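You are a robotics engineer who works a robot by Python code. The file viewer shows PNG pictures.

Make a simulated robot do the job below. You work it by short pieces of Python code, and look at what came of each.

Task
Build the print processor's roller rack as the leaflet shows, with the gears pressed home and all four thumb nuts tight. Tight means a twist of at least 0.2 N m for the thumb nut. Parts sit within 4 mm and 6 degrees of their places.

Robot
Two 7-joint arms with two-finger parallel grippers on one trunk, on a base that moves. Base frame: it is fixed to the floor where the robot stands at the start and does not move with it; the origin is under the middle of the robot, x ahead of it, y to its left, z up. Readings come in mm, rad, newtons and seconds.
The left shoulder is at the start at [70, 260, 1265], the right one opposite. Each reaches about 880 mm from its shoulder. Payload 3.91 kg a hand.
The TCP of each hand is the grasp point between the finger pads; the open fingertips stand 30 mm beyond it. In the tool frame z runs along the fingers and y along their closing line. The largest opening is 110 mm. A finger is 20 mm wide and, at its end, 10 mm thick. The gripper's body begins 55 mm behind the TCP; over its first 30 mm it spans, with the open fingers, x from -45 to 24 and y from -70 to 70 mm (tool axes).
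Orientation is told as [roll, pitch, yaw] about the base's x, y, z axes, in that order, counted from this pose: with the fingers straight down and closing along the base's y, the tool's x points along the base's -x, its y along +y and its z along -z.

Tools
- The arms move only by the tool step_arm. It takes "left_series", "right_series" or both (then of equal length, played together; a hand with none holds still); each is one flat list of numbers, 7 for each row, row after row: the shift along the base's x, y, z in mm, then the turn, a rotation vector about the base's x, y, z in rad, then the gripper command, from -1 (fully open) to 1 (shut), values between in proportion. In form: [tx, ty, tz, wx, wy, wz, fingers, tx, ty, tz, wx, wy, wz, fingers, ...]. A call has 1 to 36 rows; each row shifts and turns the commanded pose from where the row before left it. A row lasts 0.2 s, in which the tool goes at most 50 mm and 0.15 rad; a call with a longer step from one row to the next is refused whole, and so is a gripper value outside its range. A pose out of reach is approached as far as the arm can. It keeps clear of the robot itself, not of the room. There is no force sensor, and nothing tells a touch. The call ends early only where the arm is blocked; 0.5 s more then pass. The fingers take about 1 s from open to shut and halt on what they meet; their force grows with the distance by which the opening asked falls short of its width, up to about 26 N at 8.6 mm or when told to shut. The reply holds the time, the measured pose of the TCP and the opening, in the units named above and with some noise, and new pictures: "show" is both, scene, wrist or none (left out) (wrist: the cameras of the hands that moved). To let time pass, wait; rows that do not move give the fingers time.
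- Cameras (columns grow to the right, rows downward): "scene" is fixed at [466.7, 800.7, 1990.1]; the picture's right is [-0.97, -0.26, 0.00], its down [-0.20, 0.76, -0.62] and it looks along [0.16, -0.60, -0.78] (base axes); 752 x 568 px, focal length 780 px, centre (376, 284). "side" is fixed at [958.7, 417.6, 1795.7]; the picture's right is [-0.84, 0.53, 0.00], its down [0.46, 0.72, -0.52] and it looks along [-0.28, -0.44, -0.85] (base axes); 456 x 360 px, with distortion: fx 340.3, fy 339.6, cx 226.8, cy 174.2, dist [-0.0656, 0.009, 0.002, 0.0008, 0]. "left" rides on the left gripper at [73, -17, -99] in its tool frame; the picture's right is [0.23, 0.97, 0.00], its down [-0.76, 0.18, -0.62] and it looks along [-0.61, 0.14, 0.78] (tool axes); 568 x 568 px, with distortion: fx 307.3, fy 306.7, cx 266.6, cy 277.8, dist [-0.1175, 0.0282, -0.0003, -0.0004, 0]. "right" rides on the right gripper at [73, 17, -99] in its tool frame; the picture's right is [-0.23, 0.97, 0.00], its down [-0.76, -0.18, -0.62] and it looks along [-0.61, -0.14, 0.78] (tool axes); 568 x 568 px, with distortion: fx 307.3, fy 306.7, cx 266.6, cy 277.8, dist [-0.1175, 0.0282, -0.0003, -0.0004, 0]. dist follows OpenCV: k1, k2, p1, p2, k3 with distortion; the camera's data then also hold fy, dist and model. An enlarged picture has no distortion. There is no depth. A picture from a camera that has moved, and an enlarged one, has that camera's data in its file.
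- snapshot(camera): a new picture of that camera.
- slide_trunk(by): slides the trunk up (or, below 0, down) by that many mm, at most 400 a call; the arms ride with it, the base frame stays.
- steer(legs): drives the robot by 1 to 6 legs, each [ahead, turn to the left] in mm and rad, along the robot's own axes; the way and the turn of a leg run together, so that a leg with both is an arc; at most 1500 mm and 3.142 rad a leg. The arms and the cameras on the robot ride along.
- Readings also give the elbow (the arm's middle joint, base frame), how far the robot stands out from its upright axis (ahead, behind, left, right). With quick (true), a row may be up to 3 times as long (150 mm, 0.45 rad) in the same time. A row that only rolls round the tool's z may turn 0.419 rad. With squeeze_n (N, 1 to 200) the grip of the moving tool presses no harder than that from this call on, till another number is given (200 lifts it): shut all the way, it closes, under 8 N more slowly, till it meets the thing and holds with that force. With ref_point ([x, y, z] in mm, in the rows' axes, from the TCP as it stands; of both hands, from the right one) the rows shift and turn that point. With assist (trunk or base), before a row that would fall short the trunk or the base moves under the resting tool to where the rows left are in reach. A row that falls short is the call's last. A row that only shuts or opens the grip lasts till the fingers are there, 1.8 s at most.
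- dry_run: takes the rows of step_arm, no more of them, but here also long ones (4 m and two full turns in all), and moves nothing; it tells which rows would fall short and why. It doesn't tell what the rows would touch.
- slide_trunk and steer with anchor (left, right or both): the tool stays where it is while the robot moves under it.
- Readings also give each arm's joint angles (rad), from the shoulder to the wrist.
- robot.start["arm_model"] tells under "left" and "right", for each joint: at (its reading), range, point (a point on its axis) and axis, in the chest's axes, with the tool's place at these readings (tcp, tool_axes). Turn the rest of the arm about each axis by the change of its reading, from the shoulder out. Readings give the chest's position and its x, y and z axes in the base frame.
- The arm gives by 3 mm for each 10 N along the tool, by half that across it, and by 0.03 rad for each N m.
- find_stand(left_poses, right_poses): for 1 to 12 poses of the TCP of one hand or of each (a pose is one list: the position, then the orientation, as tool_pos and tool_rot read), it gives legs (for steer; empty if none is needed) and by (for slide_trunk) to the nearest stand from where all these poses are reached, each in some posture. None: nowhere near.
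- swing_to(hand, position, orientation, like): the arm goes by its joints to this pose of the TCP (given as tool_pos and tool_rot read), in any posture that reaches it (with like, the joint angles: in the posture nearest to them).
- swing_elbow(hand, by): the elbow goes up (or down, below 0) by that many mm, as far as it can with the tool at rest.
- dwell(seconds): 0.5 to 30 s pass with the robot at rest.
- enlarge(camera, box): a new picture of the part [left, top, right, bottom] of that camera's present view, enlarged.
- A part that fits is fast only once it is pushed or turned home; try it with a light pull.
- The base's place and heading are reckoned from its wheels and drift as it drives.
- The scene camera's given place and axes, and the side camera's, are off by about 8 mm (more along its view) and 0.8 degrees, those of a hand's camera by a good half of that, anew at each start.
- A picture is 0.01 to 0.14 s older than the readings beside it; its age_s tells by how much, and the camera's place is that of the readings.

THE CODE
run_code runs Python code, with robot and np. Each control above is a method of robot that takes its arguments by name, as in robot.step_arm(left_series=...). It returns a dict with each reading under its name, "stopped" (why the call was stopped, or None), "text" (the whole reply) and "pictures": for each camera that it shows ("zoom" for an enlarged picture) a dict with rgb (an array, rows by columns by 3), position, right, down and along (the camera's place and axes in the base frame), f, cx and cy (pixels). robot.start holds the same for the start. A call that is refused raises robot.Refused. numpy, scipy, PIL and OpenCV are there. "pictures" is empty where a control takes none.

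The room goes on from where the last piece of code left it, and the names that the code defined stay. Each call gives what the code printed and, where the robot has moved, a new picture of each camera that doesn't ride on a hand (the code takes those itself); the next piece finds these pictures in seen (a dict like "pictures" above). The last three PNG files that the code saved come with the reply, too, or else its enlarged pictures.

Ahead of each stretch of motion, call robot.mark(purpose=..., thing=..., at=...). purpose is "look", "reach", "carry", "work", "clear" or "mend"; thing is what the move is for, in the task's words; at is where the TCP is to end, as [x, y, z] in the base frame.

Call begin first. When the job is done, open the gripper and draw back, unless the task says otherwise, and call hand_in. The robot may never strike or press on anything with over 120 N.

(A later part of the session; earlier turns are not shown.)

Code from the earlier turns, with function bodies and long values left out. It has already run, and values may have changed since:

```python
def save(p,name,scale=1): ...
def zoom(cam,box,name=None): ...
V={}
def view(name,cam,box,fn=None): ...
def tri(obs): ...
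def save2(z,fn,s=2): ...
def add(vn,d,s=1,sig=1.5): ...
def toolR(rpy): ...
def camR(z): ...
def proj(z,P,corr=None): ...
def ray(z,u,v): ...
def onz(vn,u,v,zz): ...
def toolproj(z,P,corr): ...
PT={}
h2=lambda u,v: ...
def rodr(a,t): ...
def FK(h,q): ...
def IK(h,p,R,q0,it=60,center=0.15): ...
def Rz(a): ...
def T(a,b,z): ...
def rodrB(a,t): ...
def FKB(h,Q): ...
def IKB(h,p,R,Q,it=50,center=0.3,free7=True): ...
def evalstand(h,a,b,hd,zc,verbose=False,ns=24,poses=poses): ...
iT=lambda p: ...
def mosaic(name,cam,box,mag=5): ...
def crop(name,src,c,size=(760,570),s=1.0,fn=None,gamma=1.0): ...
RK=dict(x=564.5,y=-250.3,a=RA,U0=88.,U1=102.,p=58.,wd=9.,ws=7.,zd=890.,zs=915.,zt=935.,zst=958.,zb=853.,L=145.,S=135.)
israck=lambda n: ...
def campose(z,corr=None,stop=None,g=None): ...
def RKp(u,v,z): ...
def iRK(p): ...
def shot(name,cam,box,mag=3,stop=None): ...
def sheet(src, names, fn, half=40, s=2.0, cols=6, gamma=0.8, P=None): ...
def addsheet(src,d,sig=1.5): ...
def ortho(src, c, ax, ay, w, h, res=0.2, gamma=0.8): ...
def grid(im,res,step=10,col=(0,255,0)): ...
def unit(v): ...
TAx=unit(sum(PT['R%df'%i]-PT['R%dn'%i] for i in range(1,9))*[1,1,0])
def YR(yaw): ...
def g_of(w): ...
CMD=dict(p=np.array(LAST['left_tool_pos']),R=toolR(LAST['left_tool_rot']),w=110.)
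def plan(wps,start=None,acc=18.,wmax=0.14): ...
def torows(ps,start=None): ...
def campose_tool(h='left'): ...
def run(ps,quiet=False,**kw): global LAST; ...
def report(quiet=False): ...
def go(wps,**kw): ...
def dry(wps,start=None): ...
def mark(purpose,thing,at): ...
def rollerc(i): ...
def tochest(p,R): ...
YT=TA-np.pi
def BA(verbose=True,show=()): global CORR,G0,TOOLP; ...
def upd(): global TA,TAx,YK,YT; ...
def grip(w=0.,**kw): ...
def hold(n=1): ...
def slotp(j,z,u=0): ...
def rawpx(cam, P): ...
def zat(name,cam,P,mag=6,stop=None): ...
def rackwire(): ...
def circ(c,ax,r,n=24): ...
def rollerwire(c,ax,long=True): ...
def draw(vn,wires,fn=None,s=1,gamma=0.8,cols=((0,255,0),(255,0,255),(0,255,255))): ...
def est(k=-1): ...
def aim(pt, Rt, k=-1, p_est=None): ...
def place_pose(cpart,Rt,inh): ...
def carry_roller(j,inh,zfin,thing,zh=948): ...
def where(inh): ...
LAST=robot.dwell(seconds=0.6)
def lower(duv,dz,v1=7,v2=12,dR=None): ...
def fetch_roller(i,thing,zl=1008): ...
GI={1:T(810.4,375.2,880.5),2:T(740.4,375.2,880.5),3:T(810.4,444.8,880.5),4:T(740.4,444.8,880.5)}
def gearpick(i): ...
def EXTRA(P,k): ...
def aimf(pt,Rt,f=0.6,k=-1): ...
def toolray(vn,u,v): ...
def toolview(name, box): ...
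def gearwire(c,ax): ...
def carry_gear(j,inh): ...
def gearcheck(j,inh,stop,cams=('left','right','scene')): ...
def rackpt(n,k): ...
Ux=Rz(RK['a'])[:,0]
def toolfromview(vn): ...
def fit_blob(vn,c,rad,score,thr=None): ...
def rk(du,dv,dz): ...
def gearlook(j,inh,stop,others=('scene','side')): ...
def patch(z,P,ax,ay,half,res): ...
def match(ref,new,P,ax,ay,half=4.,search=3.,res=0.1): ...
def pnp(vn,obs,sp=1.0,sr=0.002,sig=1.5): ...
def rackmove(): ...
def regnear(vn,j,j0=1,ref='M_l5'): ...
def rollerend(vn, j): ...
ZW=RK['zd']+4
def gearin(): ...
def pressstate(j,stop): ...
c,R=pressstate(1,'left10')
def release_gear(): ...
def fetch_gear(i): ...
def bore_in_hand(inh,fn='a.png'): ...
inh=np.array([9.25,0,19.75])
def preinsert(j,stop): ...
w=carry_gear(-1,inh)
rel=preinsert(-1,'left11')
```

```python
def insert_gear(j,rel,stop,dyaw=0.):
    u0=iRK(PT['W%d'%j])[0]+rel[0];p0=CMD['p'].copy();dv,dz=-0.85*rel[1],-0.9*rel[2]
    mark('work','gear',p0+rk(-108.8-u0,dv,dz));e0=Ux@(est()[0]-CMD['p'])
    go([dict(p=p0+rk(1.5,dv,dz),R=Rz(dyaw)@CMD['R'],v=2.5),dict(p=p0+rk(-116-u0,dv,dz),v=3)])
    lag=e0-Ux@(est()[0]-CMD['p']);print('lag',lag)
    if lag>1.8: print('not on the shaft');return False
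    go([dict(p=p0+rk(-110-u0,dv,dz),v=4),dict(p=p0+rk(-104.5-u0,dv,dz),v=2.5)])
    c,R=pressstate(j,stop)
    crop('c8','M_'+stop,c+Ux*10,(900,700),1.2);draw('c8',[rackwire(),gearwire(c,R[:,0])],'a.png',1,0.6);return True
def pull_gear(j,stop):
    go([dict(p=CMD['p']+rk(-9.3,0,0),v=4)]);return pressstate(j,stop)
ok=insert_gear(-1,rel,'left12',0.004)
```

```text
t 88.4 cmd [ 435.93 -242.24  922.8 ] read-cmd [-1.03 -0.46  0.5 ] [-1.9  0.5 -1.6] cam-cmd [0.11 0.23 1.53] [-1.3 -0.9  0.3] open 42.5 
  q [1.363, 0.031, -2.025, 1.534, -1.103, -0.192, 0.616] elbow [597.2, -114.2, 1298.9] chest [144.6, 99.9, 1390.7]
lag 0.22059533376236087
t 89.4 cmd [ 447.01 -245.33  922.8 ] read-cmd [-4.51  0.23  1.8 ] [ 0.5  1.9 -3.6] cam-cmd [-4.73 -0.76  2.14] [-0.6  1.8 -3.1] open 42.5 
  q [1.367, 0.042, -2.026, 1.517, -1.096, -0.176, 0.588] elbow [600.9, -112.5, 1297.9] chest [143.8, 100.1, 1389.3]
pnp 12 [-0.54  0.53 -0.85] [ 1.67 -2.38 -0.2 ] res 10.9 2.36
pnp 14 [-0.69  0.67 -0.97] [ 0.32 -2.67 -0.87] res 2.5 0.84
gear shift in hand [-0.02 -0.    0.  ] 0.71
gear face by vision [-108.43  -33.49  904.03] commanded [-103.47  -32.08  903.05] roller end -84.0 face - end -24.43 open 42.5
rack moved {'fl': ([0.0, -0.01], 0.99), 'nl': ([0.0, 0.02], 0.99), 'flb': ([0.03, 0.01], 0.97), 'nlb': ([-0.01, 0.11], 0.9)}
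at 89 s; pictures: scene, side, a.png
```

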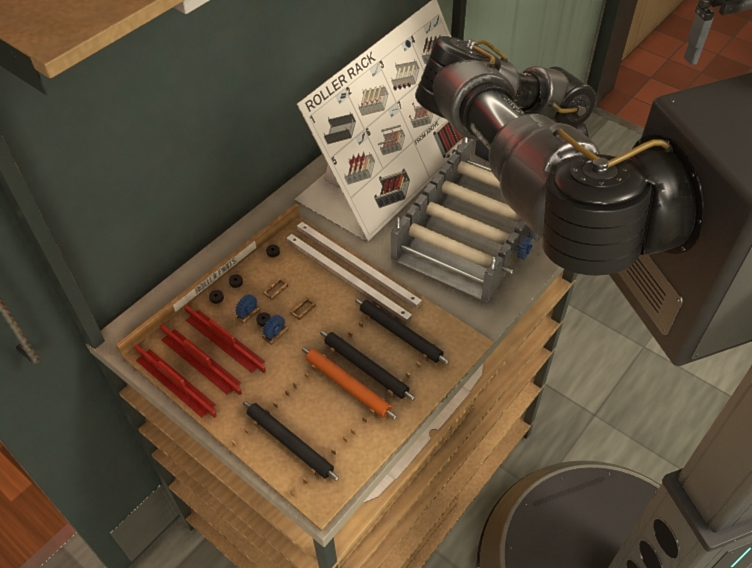

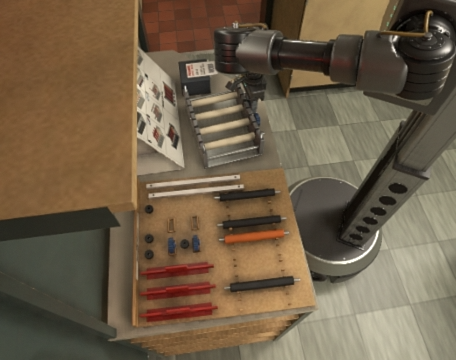

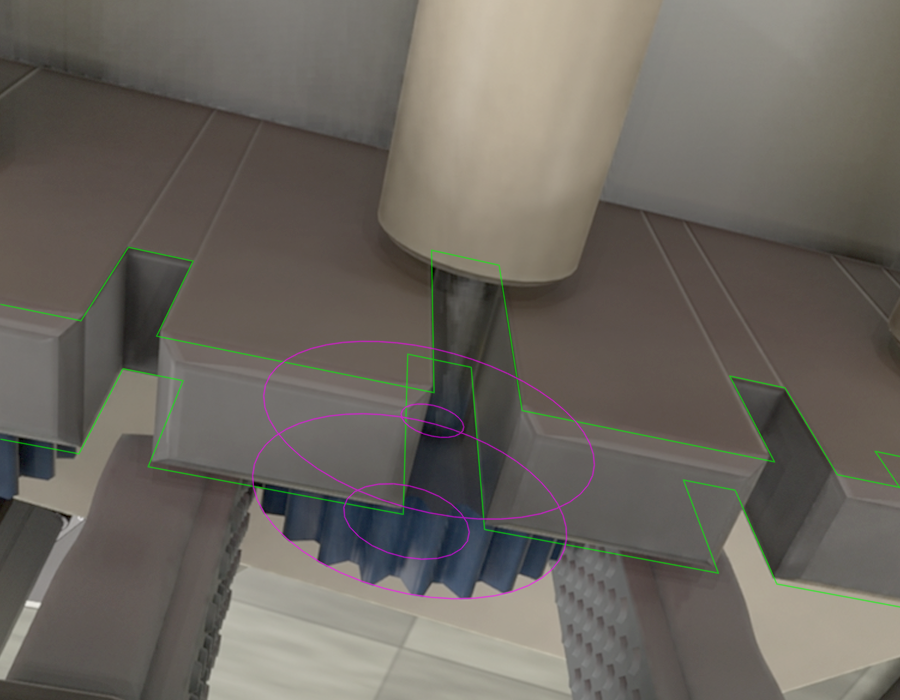

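```python
c,R=pull_gear(-1,'left13')
d=iRK(c)[0]-rollerend('M_left13',-1)
if abs(d+24.6)<0.6:
    release_gear();inh=fetch_gear(4);inh_k=inh.copy();inh=bore_in_hand(inh)
    zat('t','right',slotp(0,ZW,-110),4,'t');save(V['t'],'b.png',1.4)
```

```text
t 90.2 cmd [ 438.05 -242.83  922.8 ] read-cmd [ 1.05 -0.97  1.6 ] [-2.9  0.8 -2.6] cam-cmd [ 1.22 -2.28  0.91] [-2.5 -1.2 -1.2] open 42.5 
  q [1.365, 0.038, -2.023, 1.531, -1.101, -0.19, 0.604] elbow [598.0, -109.3, 1299.2] chest [144.5, 99.5, 1390.2]
pnp 14 [-0.24  1.29  0.2 ] [ 0.6  -1.75 -1.47] res 1.5 0.53
pnp 15 [-0.32  1.26  0.2 ] [ 0.54 -2.18 -2.51] res 1.6 0.62
gear shift in hand [-0.02  0.01  0.  ] 0.7
gear face by vision [-111.41  -32.58  904.03] commanded [-112.77  -32.08  903.05] roller end -87.0 face - end -24.41 open 42.5
rack moved {'fl': ([-0.0, -0.02], 0.99), 'nl': ([0.0, 0.02], 0.99), 'flb': ([0.03, 0.0], 0.97), 'nlb': ([-0.02, 0.11], 0.89)}
t 95.5 cmd [850.45  92.19 899.2 ] read-cmd [-1.35  0.41  1.3 ] [0.  0.  1.9] cam-cmd [-0.3  -1.3   0.88] [-3.  -2.4  1.9] open 54.3 
  q [1.342, 1.117, -2.143, 1.412, -0.785, 0.012, -0.73] elbow [767.9, 241.8, 1332.6] chest [144.2, 100.4, 1390.7]
t 96.5 cmd [850.45  92.19 899.2 ] read-cmd [-1.75  0.11  1.1 ] [-0.4 -0.9  1.9] cam-cmd [-0.78 -1.61  0.76] [-3.1 -2.6  1.8] open 42.3 
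  q [1.34, 1.117, -2.142, 1.412, -0.785, 0.01, -0.728] elbow [767.9, 241.8, 1332.6] chest [144.1, 100.3, 1390.7]
in hand by kinematics [10.65 -0.98 20.03]
bore ((243.41976928710938, 217.9989776611328), (28.50992202758789, 85.41231536865234), 105.72183990478516) [11.04 -0.13 20.03]
at 97 s; pictures: scene, side, a.png, b.png
```

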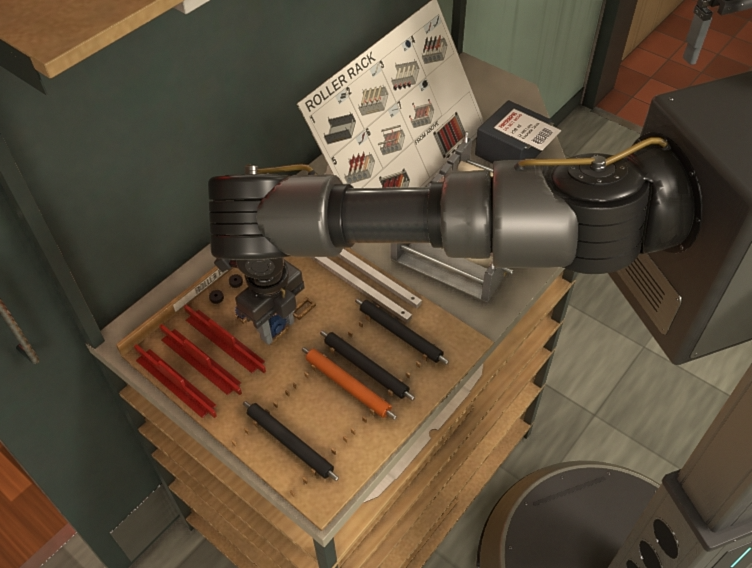

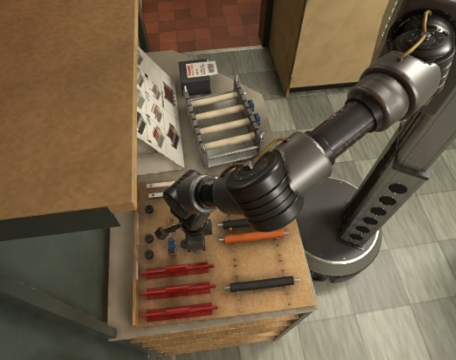

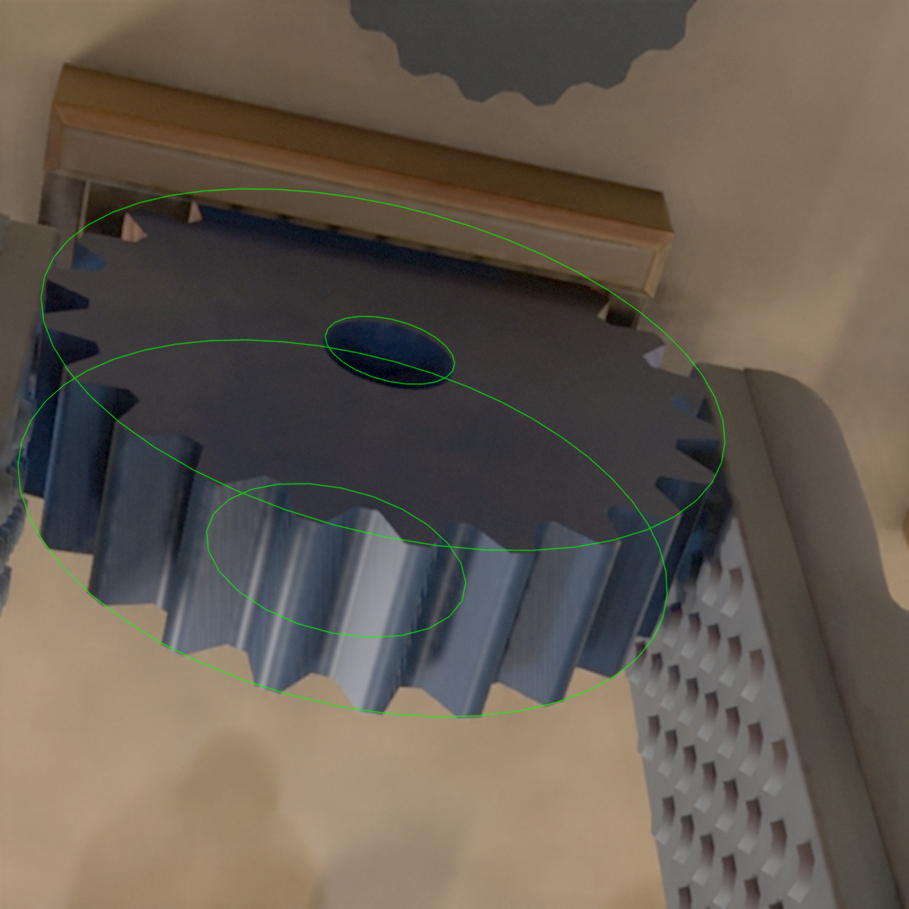

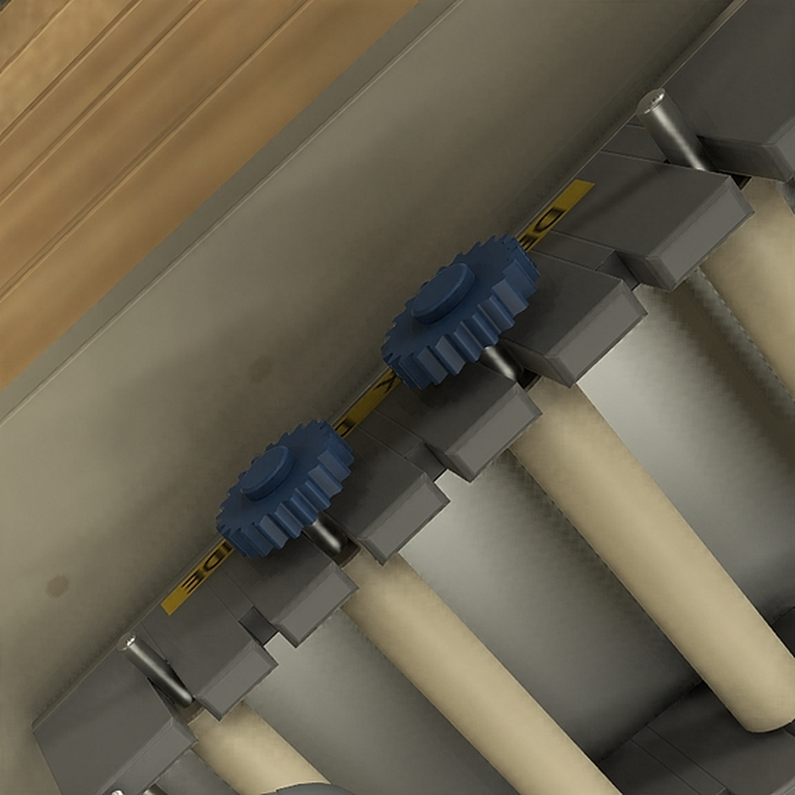

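```python
inh=np.array([10.85,-0.1,20.1]);toolview('gref',[215,200,345,330])
w=carry_gear(-3,inh);ps=plan(w);t=robot.dry_run(left_series=torows(ps))['text'];print(t)
if 'every row' in t:
    run(ps);rel=preinsert(-3,'left14')
```

```text
every row is in reach
t 101.8 cmd [ 407.69 -303.77  924.04] read-cmd [-1.69 -0.23 -0.44] [-1.7  1.5 -1.6] cam-cmd [-2.1  -2.36  0.1 ] [-1.  -2.1 -1.6] open 42.3 
  q [1.347, -0.147, -2.033, 1.222, -1.093, -0.068, 0.508] elbow [538.4, -143.2, 1300.4] chest [144.0, 100.1, 1395.1]
pnp 10 [ 0.16  1.06 -0.08] [-0.28  0.26 -0.02] res 1.2 0.36
pnp 11 [ 0.16  1.05 -0.1 ] [-0.33  0.38 -0.68] res 1.3 0.39
gear shift in hand [ 0.02 -0.03  0.  ] 0.69
vision rel tip [-5.49 -1.81  0.05] est rel tip [-5.46 -1.8  -0.16] axis [1000.    -2.3    2.1] roller end -84.30000000000044
at 102 s; pictures: scene, side, a.png
```

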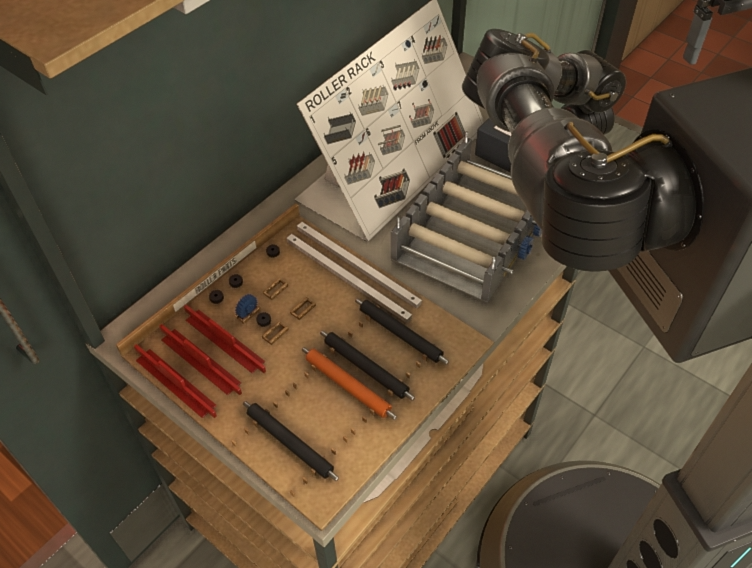

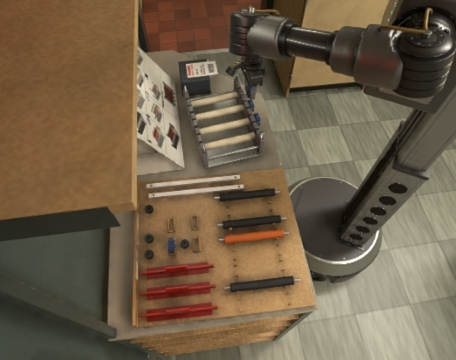

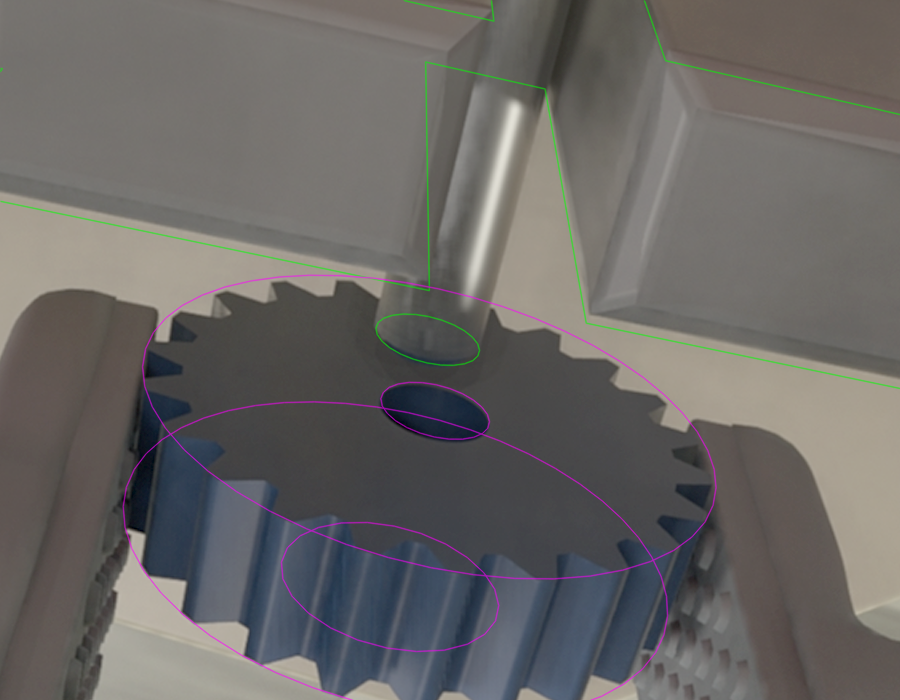

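```python
ok=insert_gear(-3,rel,'left15',0.002)
if ok: c,R=pull_gear(-3,'left16')
```

```text
t 103.1 cmd [ 417.29 -304.85  923.99] read-cmd [-2.29 -1.15  1.51] [-1.7  1.5 -3.6] cam-cmd [-1.19 -0.21  2.5 ] [-2.8 -1.3 -4.3] open 42.3 
  q [1.353, -0.129, -2.035, 1.22, -1.089, -0.061, 0.489] elbow [544.2, -141.2, 1301.6] chest [144.0, 100.1, 1395.1]
lag 0.015471565272199506
t 104.4 cmd [ 428.37 -307.94  923.99] read-cmd [-5.47 -0.16  0.71] [ 0.4  5.1 -0.6] cam-cmd [-6.07 -1.09  1.45] [-1.8  0.6  0.6] open 42.3 
  q [1.354, -0.122, -2.037, 1.197, -1.084, -0.045, 0.468] elbow [544.6, -138.9, 1303.9] chest [142.6, 100.9, 1395.3]
pnp 6 [ 0.65  0.41 -0.23] [ 0.39 -0.39 -0.25] res 3.0 0.93
pnp 6 [ 0.64  0.42 -0.27] [ 0.42 -0.39 -0.26] res 3.0 0.92
gear shift in hand [-0.   -0.02  0.  ] 0.73
gear face by vision [-108.04  -99.37  905.04] commanded [-103.01  -97.31  903.89] roller end -84.0 face - end -24.04 open 42.3
rack moved {'fl': ([-0.0, -0.03], 0.99), 'nl': ([0.0, 0.01], 0.99), 'flb': ([0.02, 0.01], 0.96), 'nlb': ([-0.01, 0.11], 0.9)}
t 105.1 cmd [ 419.41 -305.44  923.99] read-cmd [ 1.19 -0.96 -0.09] [-4.8  1.3 -0.6] cam-cmd [ 0.59 -1.41  1.4 ] [-2.7 -1.4 -1.5] open 42.3 
  q [1.353, -0.124, -2.033, 1.215, -1.089, -0.061, 0.482] elbow [547.5, -141.6, 1301.7] chest [144.5, 99.5, 1395.8]
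pnp 7 [ 0.15  0.19 -0.62] [-0.12 -0.74 -0.4 ] res 2.0 0.6
pnp 7 [ 0.14  0.2  -0.67] [-0.12 -0.75 -0.39] res 2.1 0.62
gear shift in hand [-0.01 -0.01  0.  ] 0.74
gear face by vision [-111.16  -98.31  904.6 ] commanded [-112.31  -97.31  903.89] roller end -87.0 face - end -24.16 open 42.3
rack moved {'fl': ([-0.02, -0.02], 0.99), 'nl': ([0.0, 0.01], 0.99), 'flb': ([0.01, 0.0], 0.97), 'nlb': ([-0.01, 0.1], 0.9)}
at 105 s; pictures: scene, side, a.png
```

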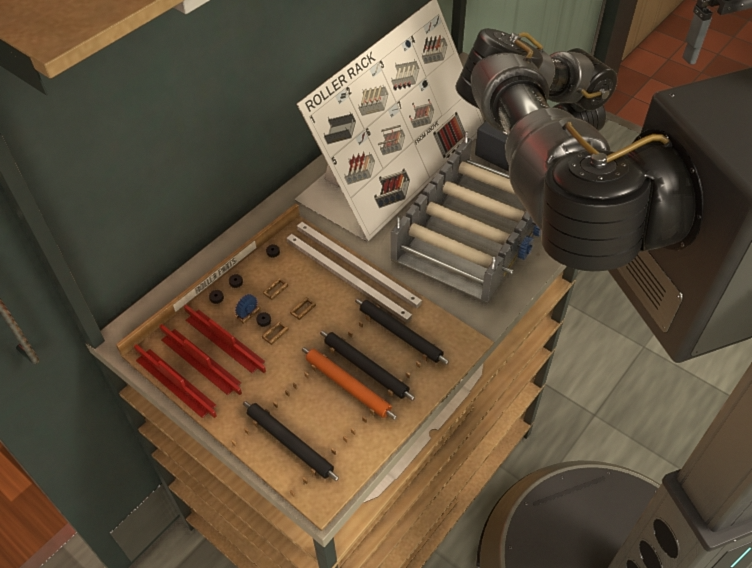

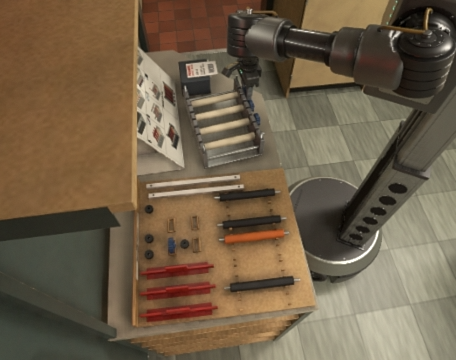

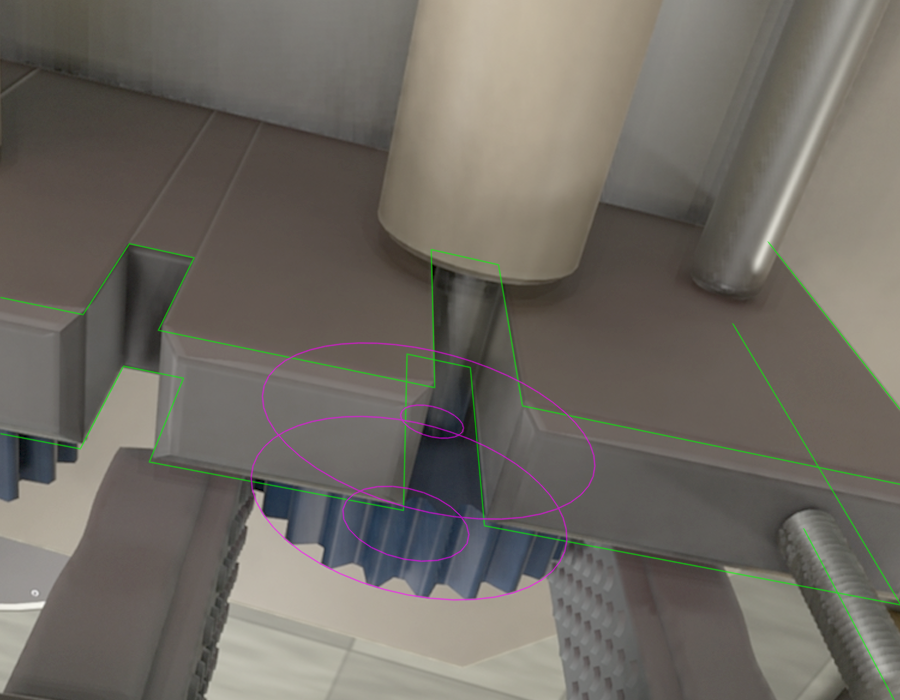

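```python
release_gear();inh=fetch_gear(3);inh=bore_in_hand(inh)
zat('t','right',slotp(0,ZW,-110),4,'t');save(V['t'],'b.png',1.4)
shot('M_l17','left',[0,0,568,330],3,'left17');crop('t','M_l17',(900,520),(1400,900),0.8,'c.png',0.7);
```

```text
t 110.9 cmd [913.82  62.45 899.2 ] read-cmd [-1.32  0.05  0.8 ] [ 1.  -2.7 -1.1] cam-cmd [-1.23 -0.79  1.49] [-0.3 -2.8  1.8] open 54.2 
  q [1.304, 0.948, -2.161, 1.023, -0.78, 0.241, -0.833] elbow [764.5, 181.1, 1317.7] chest [143.6, 100.1, 1399.2]
t 111.9 cmd [913.82  62.45 899.2 ] read-cmd [-1.32 -0.05  0.4 ] [ 1.8 -0.9 -1.1] cam-cmd [-1.3  -0.92  1.05] [ 0.3 -2.1  1.6] open 42.5 
  q [1.304, 0.948, -2.159, 1.021, -0.78, 0.243, -0.834] elbow [768.4, 179.4, 1318.6] chest [143.8, 99.9, 1399.2]
in hand by kinematics [10.97 -0.9  19.95]
bore ((245.3000030517578, 214.44454956054688), (28.16380500793457, 85.1048583984375), 105.86006164550781) [11.51 -0.04 19.95]
at 112 s; pictures: scene, side, a.png, b.png, c.png
```

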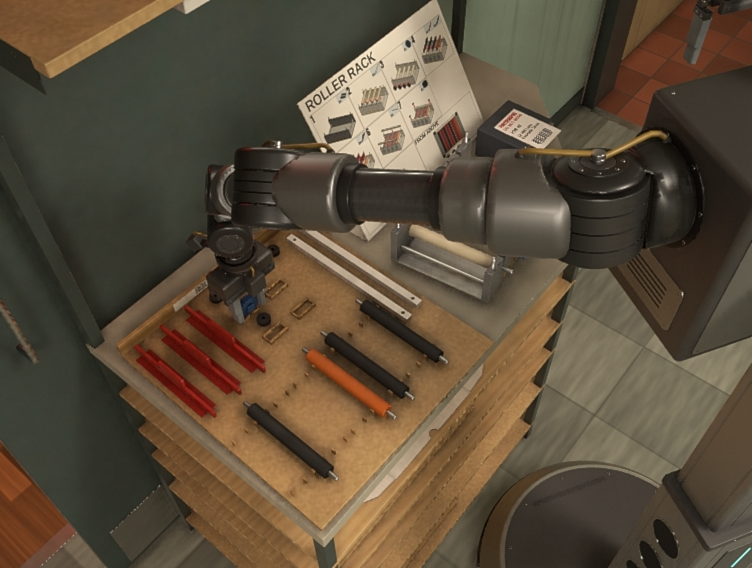

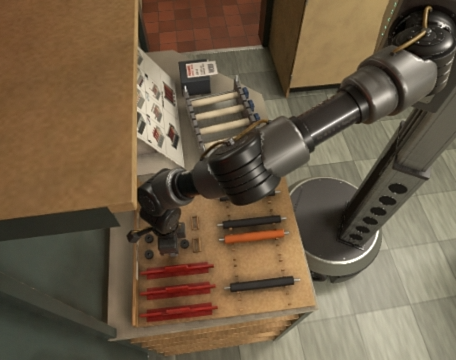

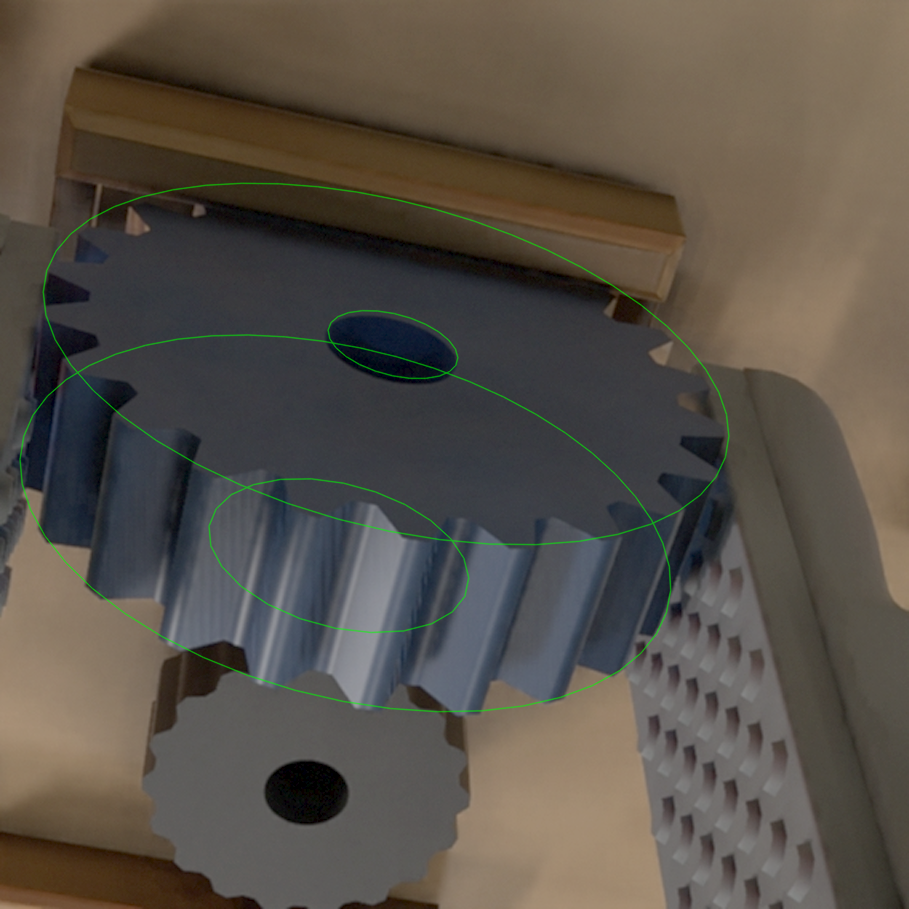

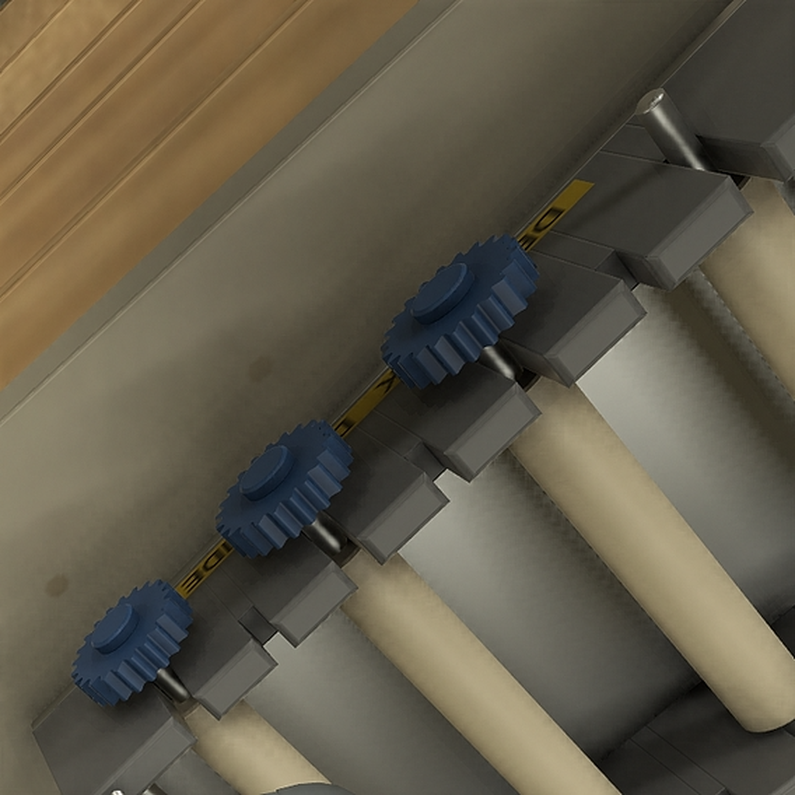

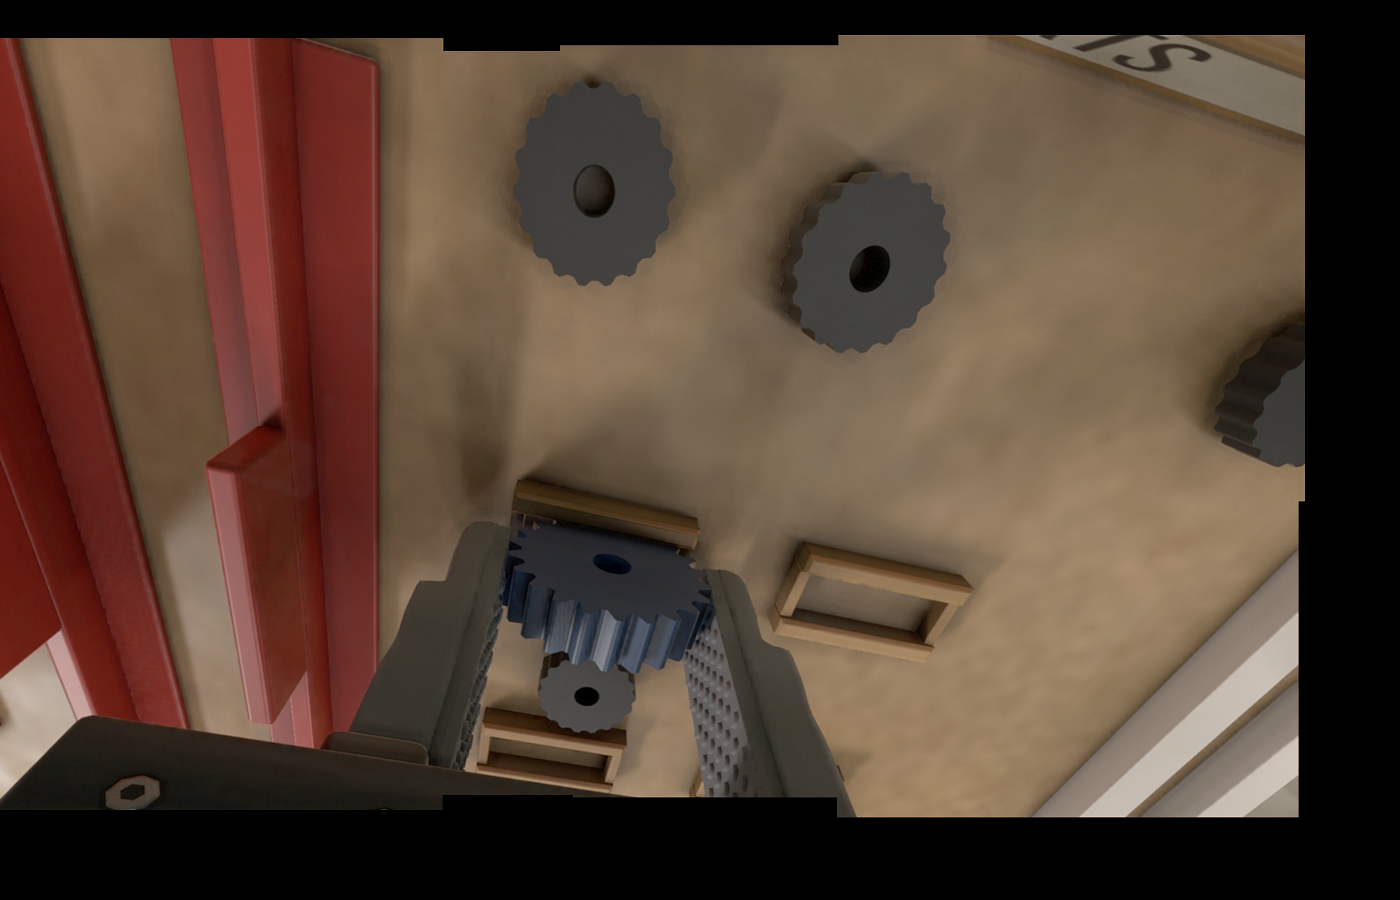

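```python
V['c17']=V['t'];add('c17',dict(N3=(594,191),N2=(869,269),N4=(587,696)),sig=1.5)
inh=np.array([11.25,-0.05,20.05]);toolview('gref',[215,200,345,330])
w=carry_gear(3,inh);ps=plan(w);t=robot.dry_run(left_series=torows(ps))['text'];print(t)
if 'every row' in t:
    run(ps);rel=preinsert(3,'left18')
```

```text
every row is in reach
t 116.7 cmd [ 459.6  -112.83  924.05] read-cmd [-0.4  -0.27  0.95] [ 1.5  1.7 -2.6] cam-cmd [-0.35 -1.95  0.53] [ 2.2  2.3 -3.3] open 42.5 
  q [1.337, 0.26, -2.101, 1.979, -1.1, -0.433, 0.778] elbow [661.5, -55.2, 1293.8] chest [144.3, 101.1, 1394.4]
pnp 10 [-0.8  -0.62 -0.43] [-0.72  0.45 -1.03] res 0.7 0.3
pnp 10 [-0.81 -0.6  -0.44] [-0.84  0.44 -1.  ] res 0.7 0.3
gear shift in hand [-0.91 -0.68  0.  ] 0.32
vision rel tip [-5.43 -2.82  0.09] est rel tip [-4.11 -1.18  0.71] axis [1000.    -4.3   -3. ] roller end -85.20000000000039
at 117 s; pictures: scene, side, a.png
```

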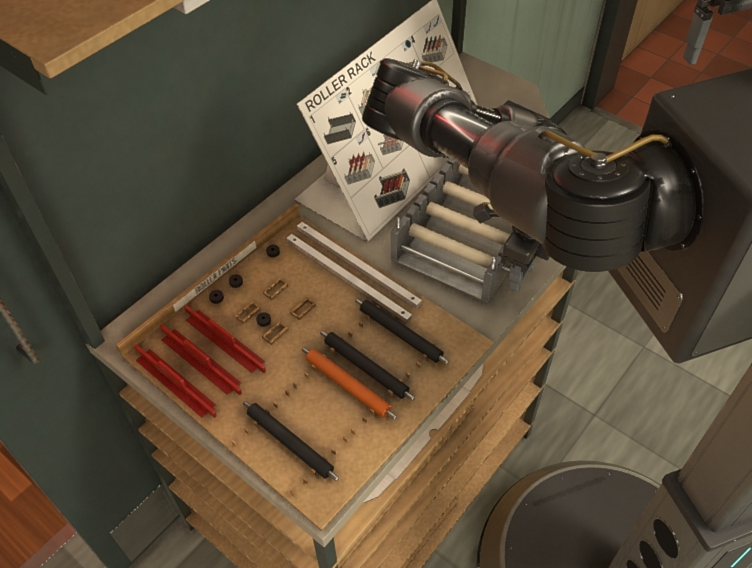

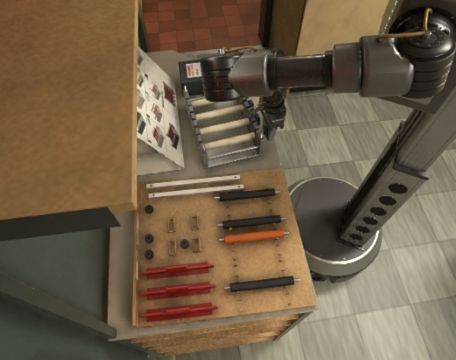

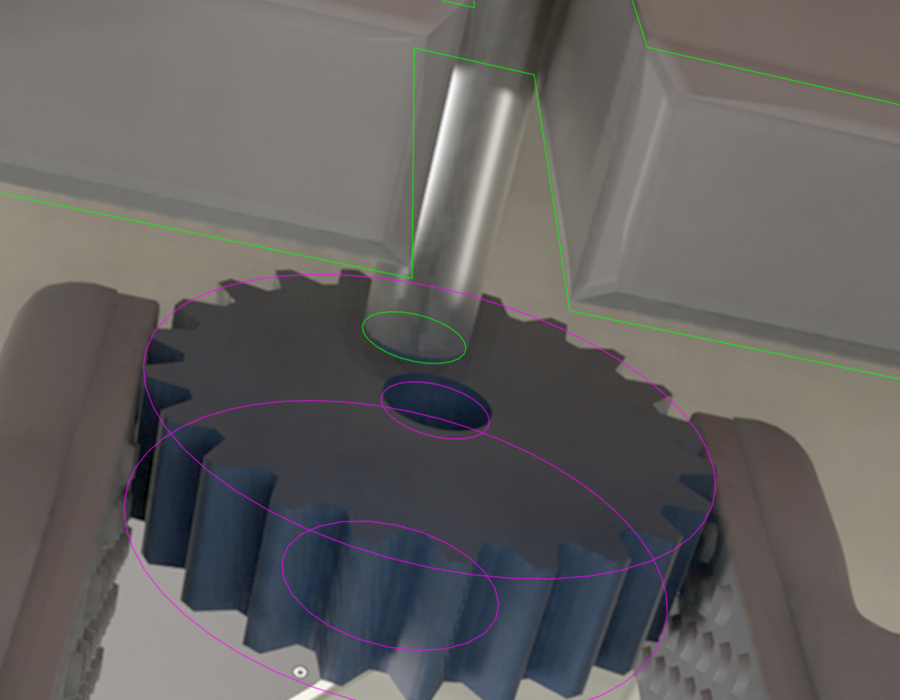

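```python
toolview('gref',[215,200,345,330])
ok=insert_gear(3,np.array([-4.5,-2.75,0.1]),'left19',0.004)
if ok: c,R=pull_gear(3,'left20')
```

```text
t 118.0 cmd [ 469.31 -113.11  923.96] read-cmd [-2.11 -1.59  1.44] [0.8 2.9 3.4] cam-cmd [-2.32 -2.17  2.32] [1.3 3.6 2.1] open 42.5 
  q [1.34, 0.284, -2.101, 1.979, -1.093, -0.428, 0.759] elbow [672.9, -47.3, 1293.3] chest [144.3, 101.1, 1394.4]
lag 1.5696619604371311
t 119.1 cmd [ 480.39 -116.2   923.96] read-cmd [-4.29  0.3   1.54] [-1.6  5.6 -2.6] cam-cmd [-3.67  0.47  2.01] [-0.8  7.6 -4. ] open 42.5 
  q [1.344, 0.309, -2.1, 1.963, -1.079, -0.417, 0.714] elbow [672.4, -42.2, 1297.8] chest [143.0, 99.5, 1395.4]
pnp 6 [-0.22 -0.32  0.03] [-0.71 -0.19  0.17] res 1.8 0.67
pnp 7 [-0.51 -0.42 -0.34] [-0.95 -0.94 -0.57] res 2.7 1.01
gear shift in hand [ 0.02 -0.06  0.  ] 0.71
gear face by vision [-108.04  100.11  905.44] commanded [-104.    101.33  903.91] roller end -84.1 face - end -23.94 open 42.5
rack moved {'fl': ([0.02, 0.02], 0.99), 'nl': ([-0.02, 0.09], 0.98), 'flb': ([0.03, 0.0], 0.97), 'nlb': ([-0.01, 0.1], 0.9)}
t 120.2 cmd [ 471.43 -113.7   923.96] read-cmd [ 0.67 -1.5   0.94] [-1.1  3.4 -1.6] cam-cmd [ 1.66 -3.03  1.37] [-0.2  1.7 -3.1] open 42.5 
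  q [1.34, 0.295, -2.098, 1.974, -1.093, -0.428, 0.742] elbow [672.8, -48.7, 1296.6] chest [144.0, 100.3, 1393.5]
pnp 7 [-0.37  0.86 -0.7 ] [ 0.29 -1.01 -0.06] res 1.3 0.54
pnp 7 [-0.35  0.83 -0.78] [ 0.29 -0.86 -0.12] res 1.1 0.47
gear shift in hand [ 0.03 -0.08  0.  ] 0.65
gear face by vision [-111.36   99.58  904.43] commanded [-113.3   101.33  903.91] roller end -87.0 face - end -24.36 open 42.5
rack moved {'fl': ([0.03, 0.01], 0.99), 'nl': ([-0.03, 0.16], 0.97), 'flb': ([0.02, 0.0], 0.97), 'nlb': ([-0.0, 0.11], 0.9)}
at 120 s; pictures: scene, side, a.png
```

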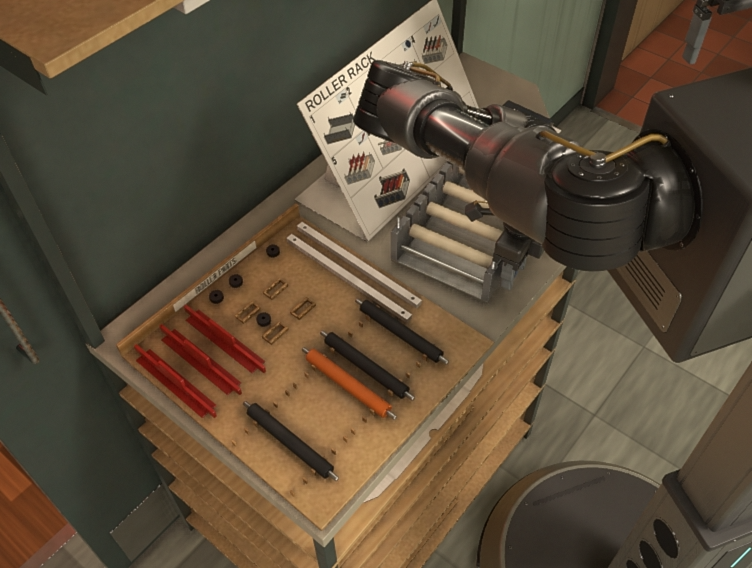

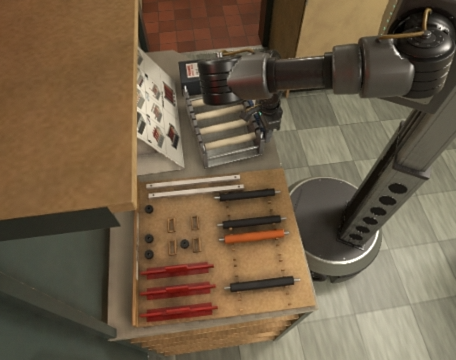

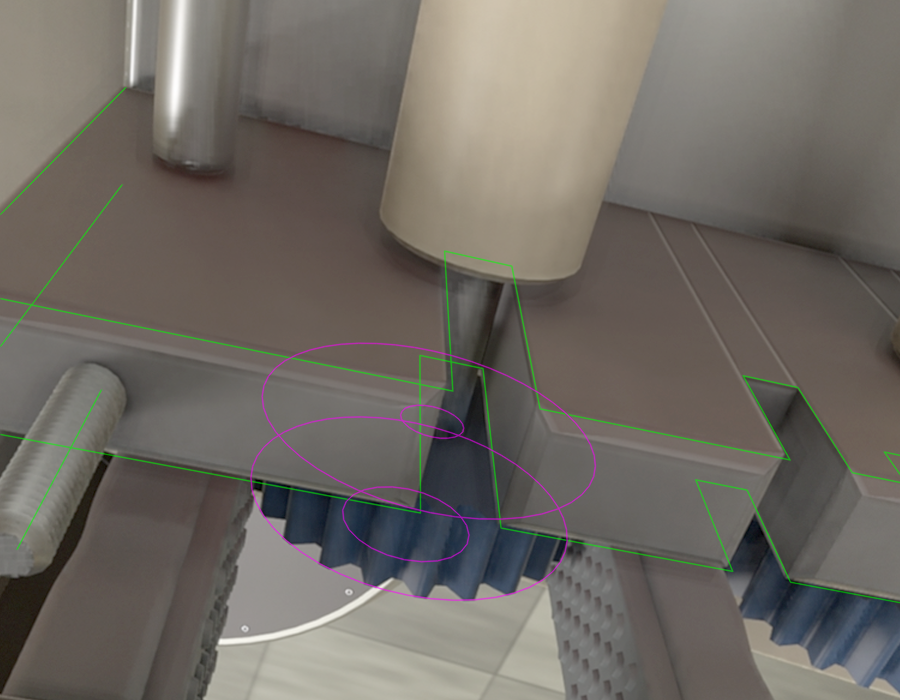

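```python
release_gear()
def fetch_roller(i,thing,zl=1008,off=0.,w=37):
    pick=rollerc(i)+[0,0,21.5]-TAx*off;mark('reach',thing,pick);p0=CMD['p'].copy()
    ps=plan([dict(p=p0+[0,0,22],v=20),dict(p=np.r_[p0[:2],zl],r=25),dict(p=np.r_[pick[:2],1000],yaw=YT,w=w,r=55),dict(p=pick+[0,0,25],v=35),dict(p=pick+[0,0,6],v=14),dict(p=pick,v=6)])
    run(ps);grip(0)
    pg=(est(-1)[0]+est(-2)[0])/2;Rg=est(-1)[1];inh=Rg.T@(rollerc(i)-pg);print('in hand',inh);inh[1]=0
    assert 21<LAST['left_opening']<25
    return inh
ZT=ZW+24
inh=fetch_roller(4,'orange roller')
carry_roller(-3,inh,ZT,'orange roller',951);c,ax=where(inh)
zat('t2','side',c,6);draw('t2',[rackwire(),rollerwire(c,ax,False)],'b.png',2.2);
zat('t1','scene',c+ax*90,6);draw('t1',[rackwire(),rollerwire(c,ax,False)],'c.png',1.2);
```

```text
t 124.7 cmd [699.7  159.14 892.02] read-cmd [-0.6   0.56  0.58] [-0.1  2.2 -1.1] cam-cmd [-1.34 -1.87 -0.02] [ 0.8  1.2 -2.4] open 37.3 
  q [1.164, 1.311, -2.108, 1.955, -0.703, -0.403, -0.574] elbow [750.5, 316.1, 1328.9] chest [144.4, 98.8, 1392.7]
t 125.4 cmd [699.7  159.14 892.02] read-cmd [-0.3   0.86  0.28] [-0.5  1.3 -1.1] cam-cmd [-1.   -1.45 -0.24] [ 1.2  0.8 -2.1] open 23.5 
  q [1.164, 1.311, -2.108, 1.955, -0.703, -0.403, -0.574] elbow [750.5, 316.1, 1328.9] chest [144.5, 99.0, 1392.7]
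in hand [ 0.55 -0.78 21.65]
t 129.9 cmd [ 537.12 -339.77  972.65] read-cmd [ 0.48 -1.23  1.45] [-2.9  0.8  0.4] cam-cmd [1.03 0.51 2.64] [-2.7  1.3 -0.8] open 23.5 
  q [1.433, -0.007, -1.963, 1.009, -1.162, 0.087, 0.168] elbow [587.5, -128.1, 1331.4] chest [144.3, 98.4, 1393.2]
in rack frame: centre [  0.82 -99.09 953.05] far [ 95.82 -99.11 953.02] near [-94.18 -99.07 953.07]
at 130 s; pictures: scene, side, b.png, c.png
```

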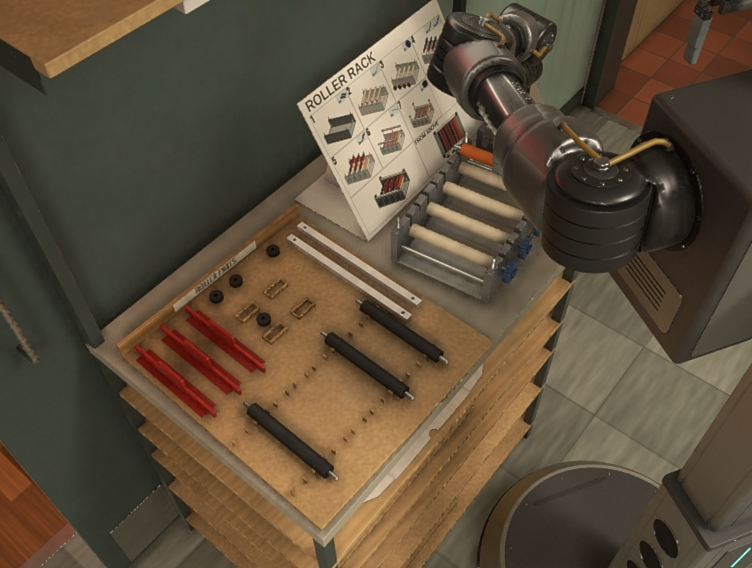

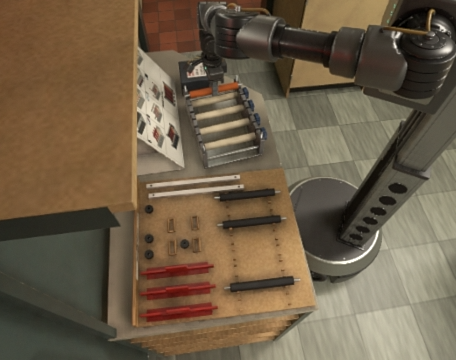

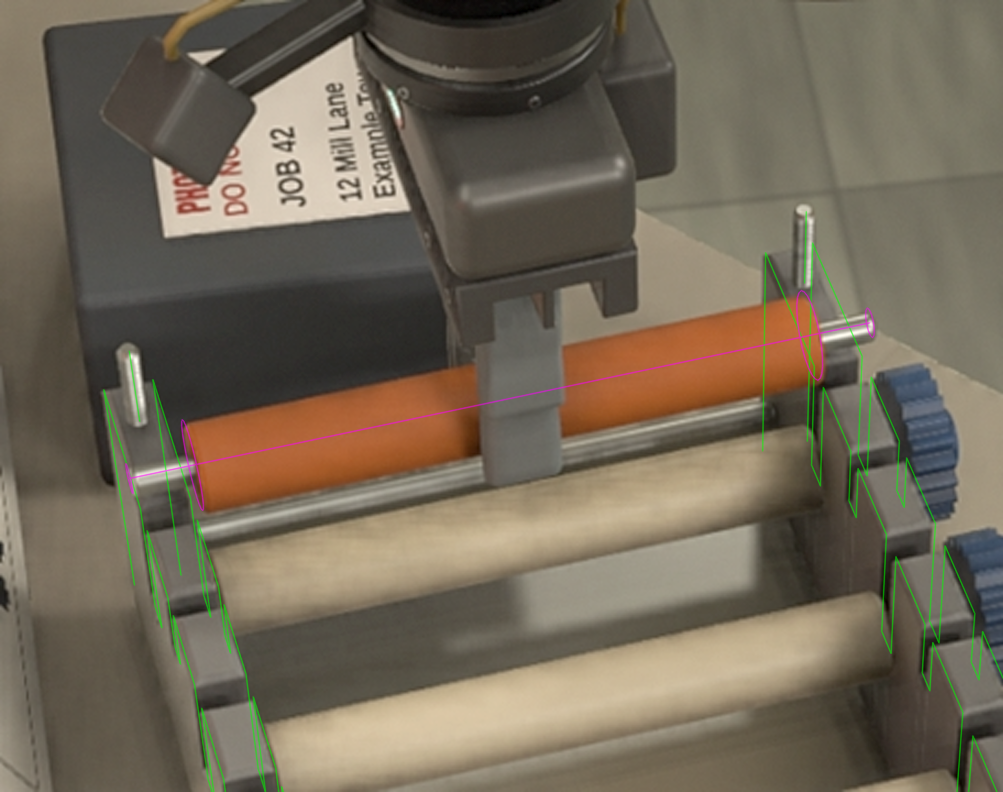

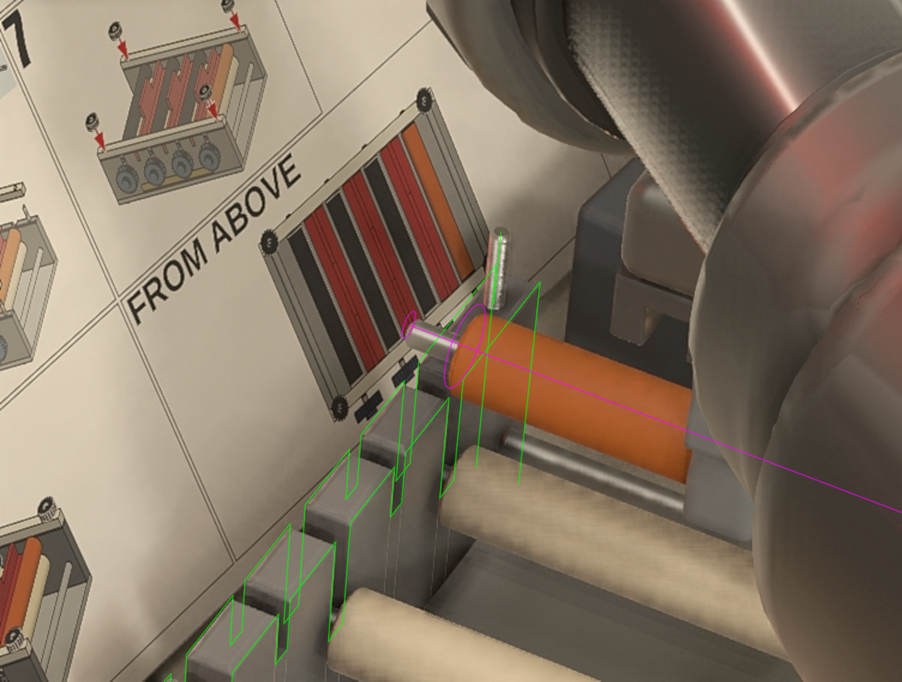

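```python
lower([0,-0.2],24.3,v1=7,v2=8);c,ax=where(inh)
zat('t2','side',c,6);draw('t2',[rackwire(),rollerwire(slotp(-3,ZT),Ux,False)],'b.png',1.8);
```

```text
t 131.3 cmd [ 537.07 -339.96  948.35] read-cmd [0.43 0.56 1.35] [-0.4  2.2 -0.6] cam-cmd [-0.89 -0.77  1.7 ] [-3.   2.  -1.5] open 23.5 
  q [1.389, -0.033, -1.988, 0.935, -1.131, 0.091, 0.133] elbow [577.5, -128.4, 1314.9] chest [144.1, 101.5, 1393.0]
in rack frame: centre [ -0.23 -99.29 928.23] far [ 94.77 -99.39 928.08] near [-95.23 -99.19 928.38]
at 131 s; pictures: scene, side, b.png
```

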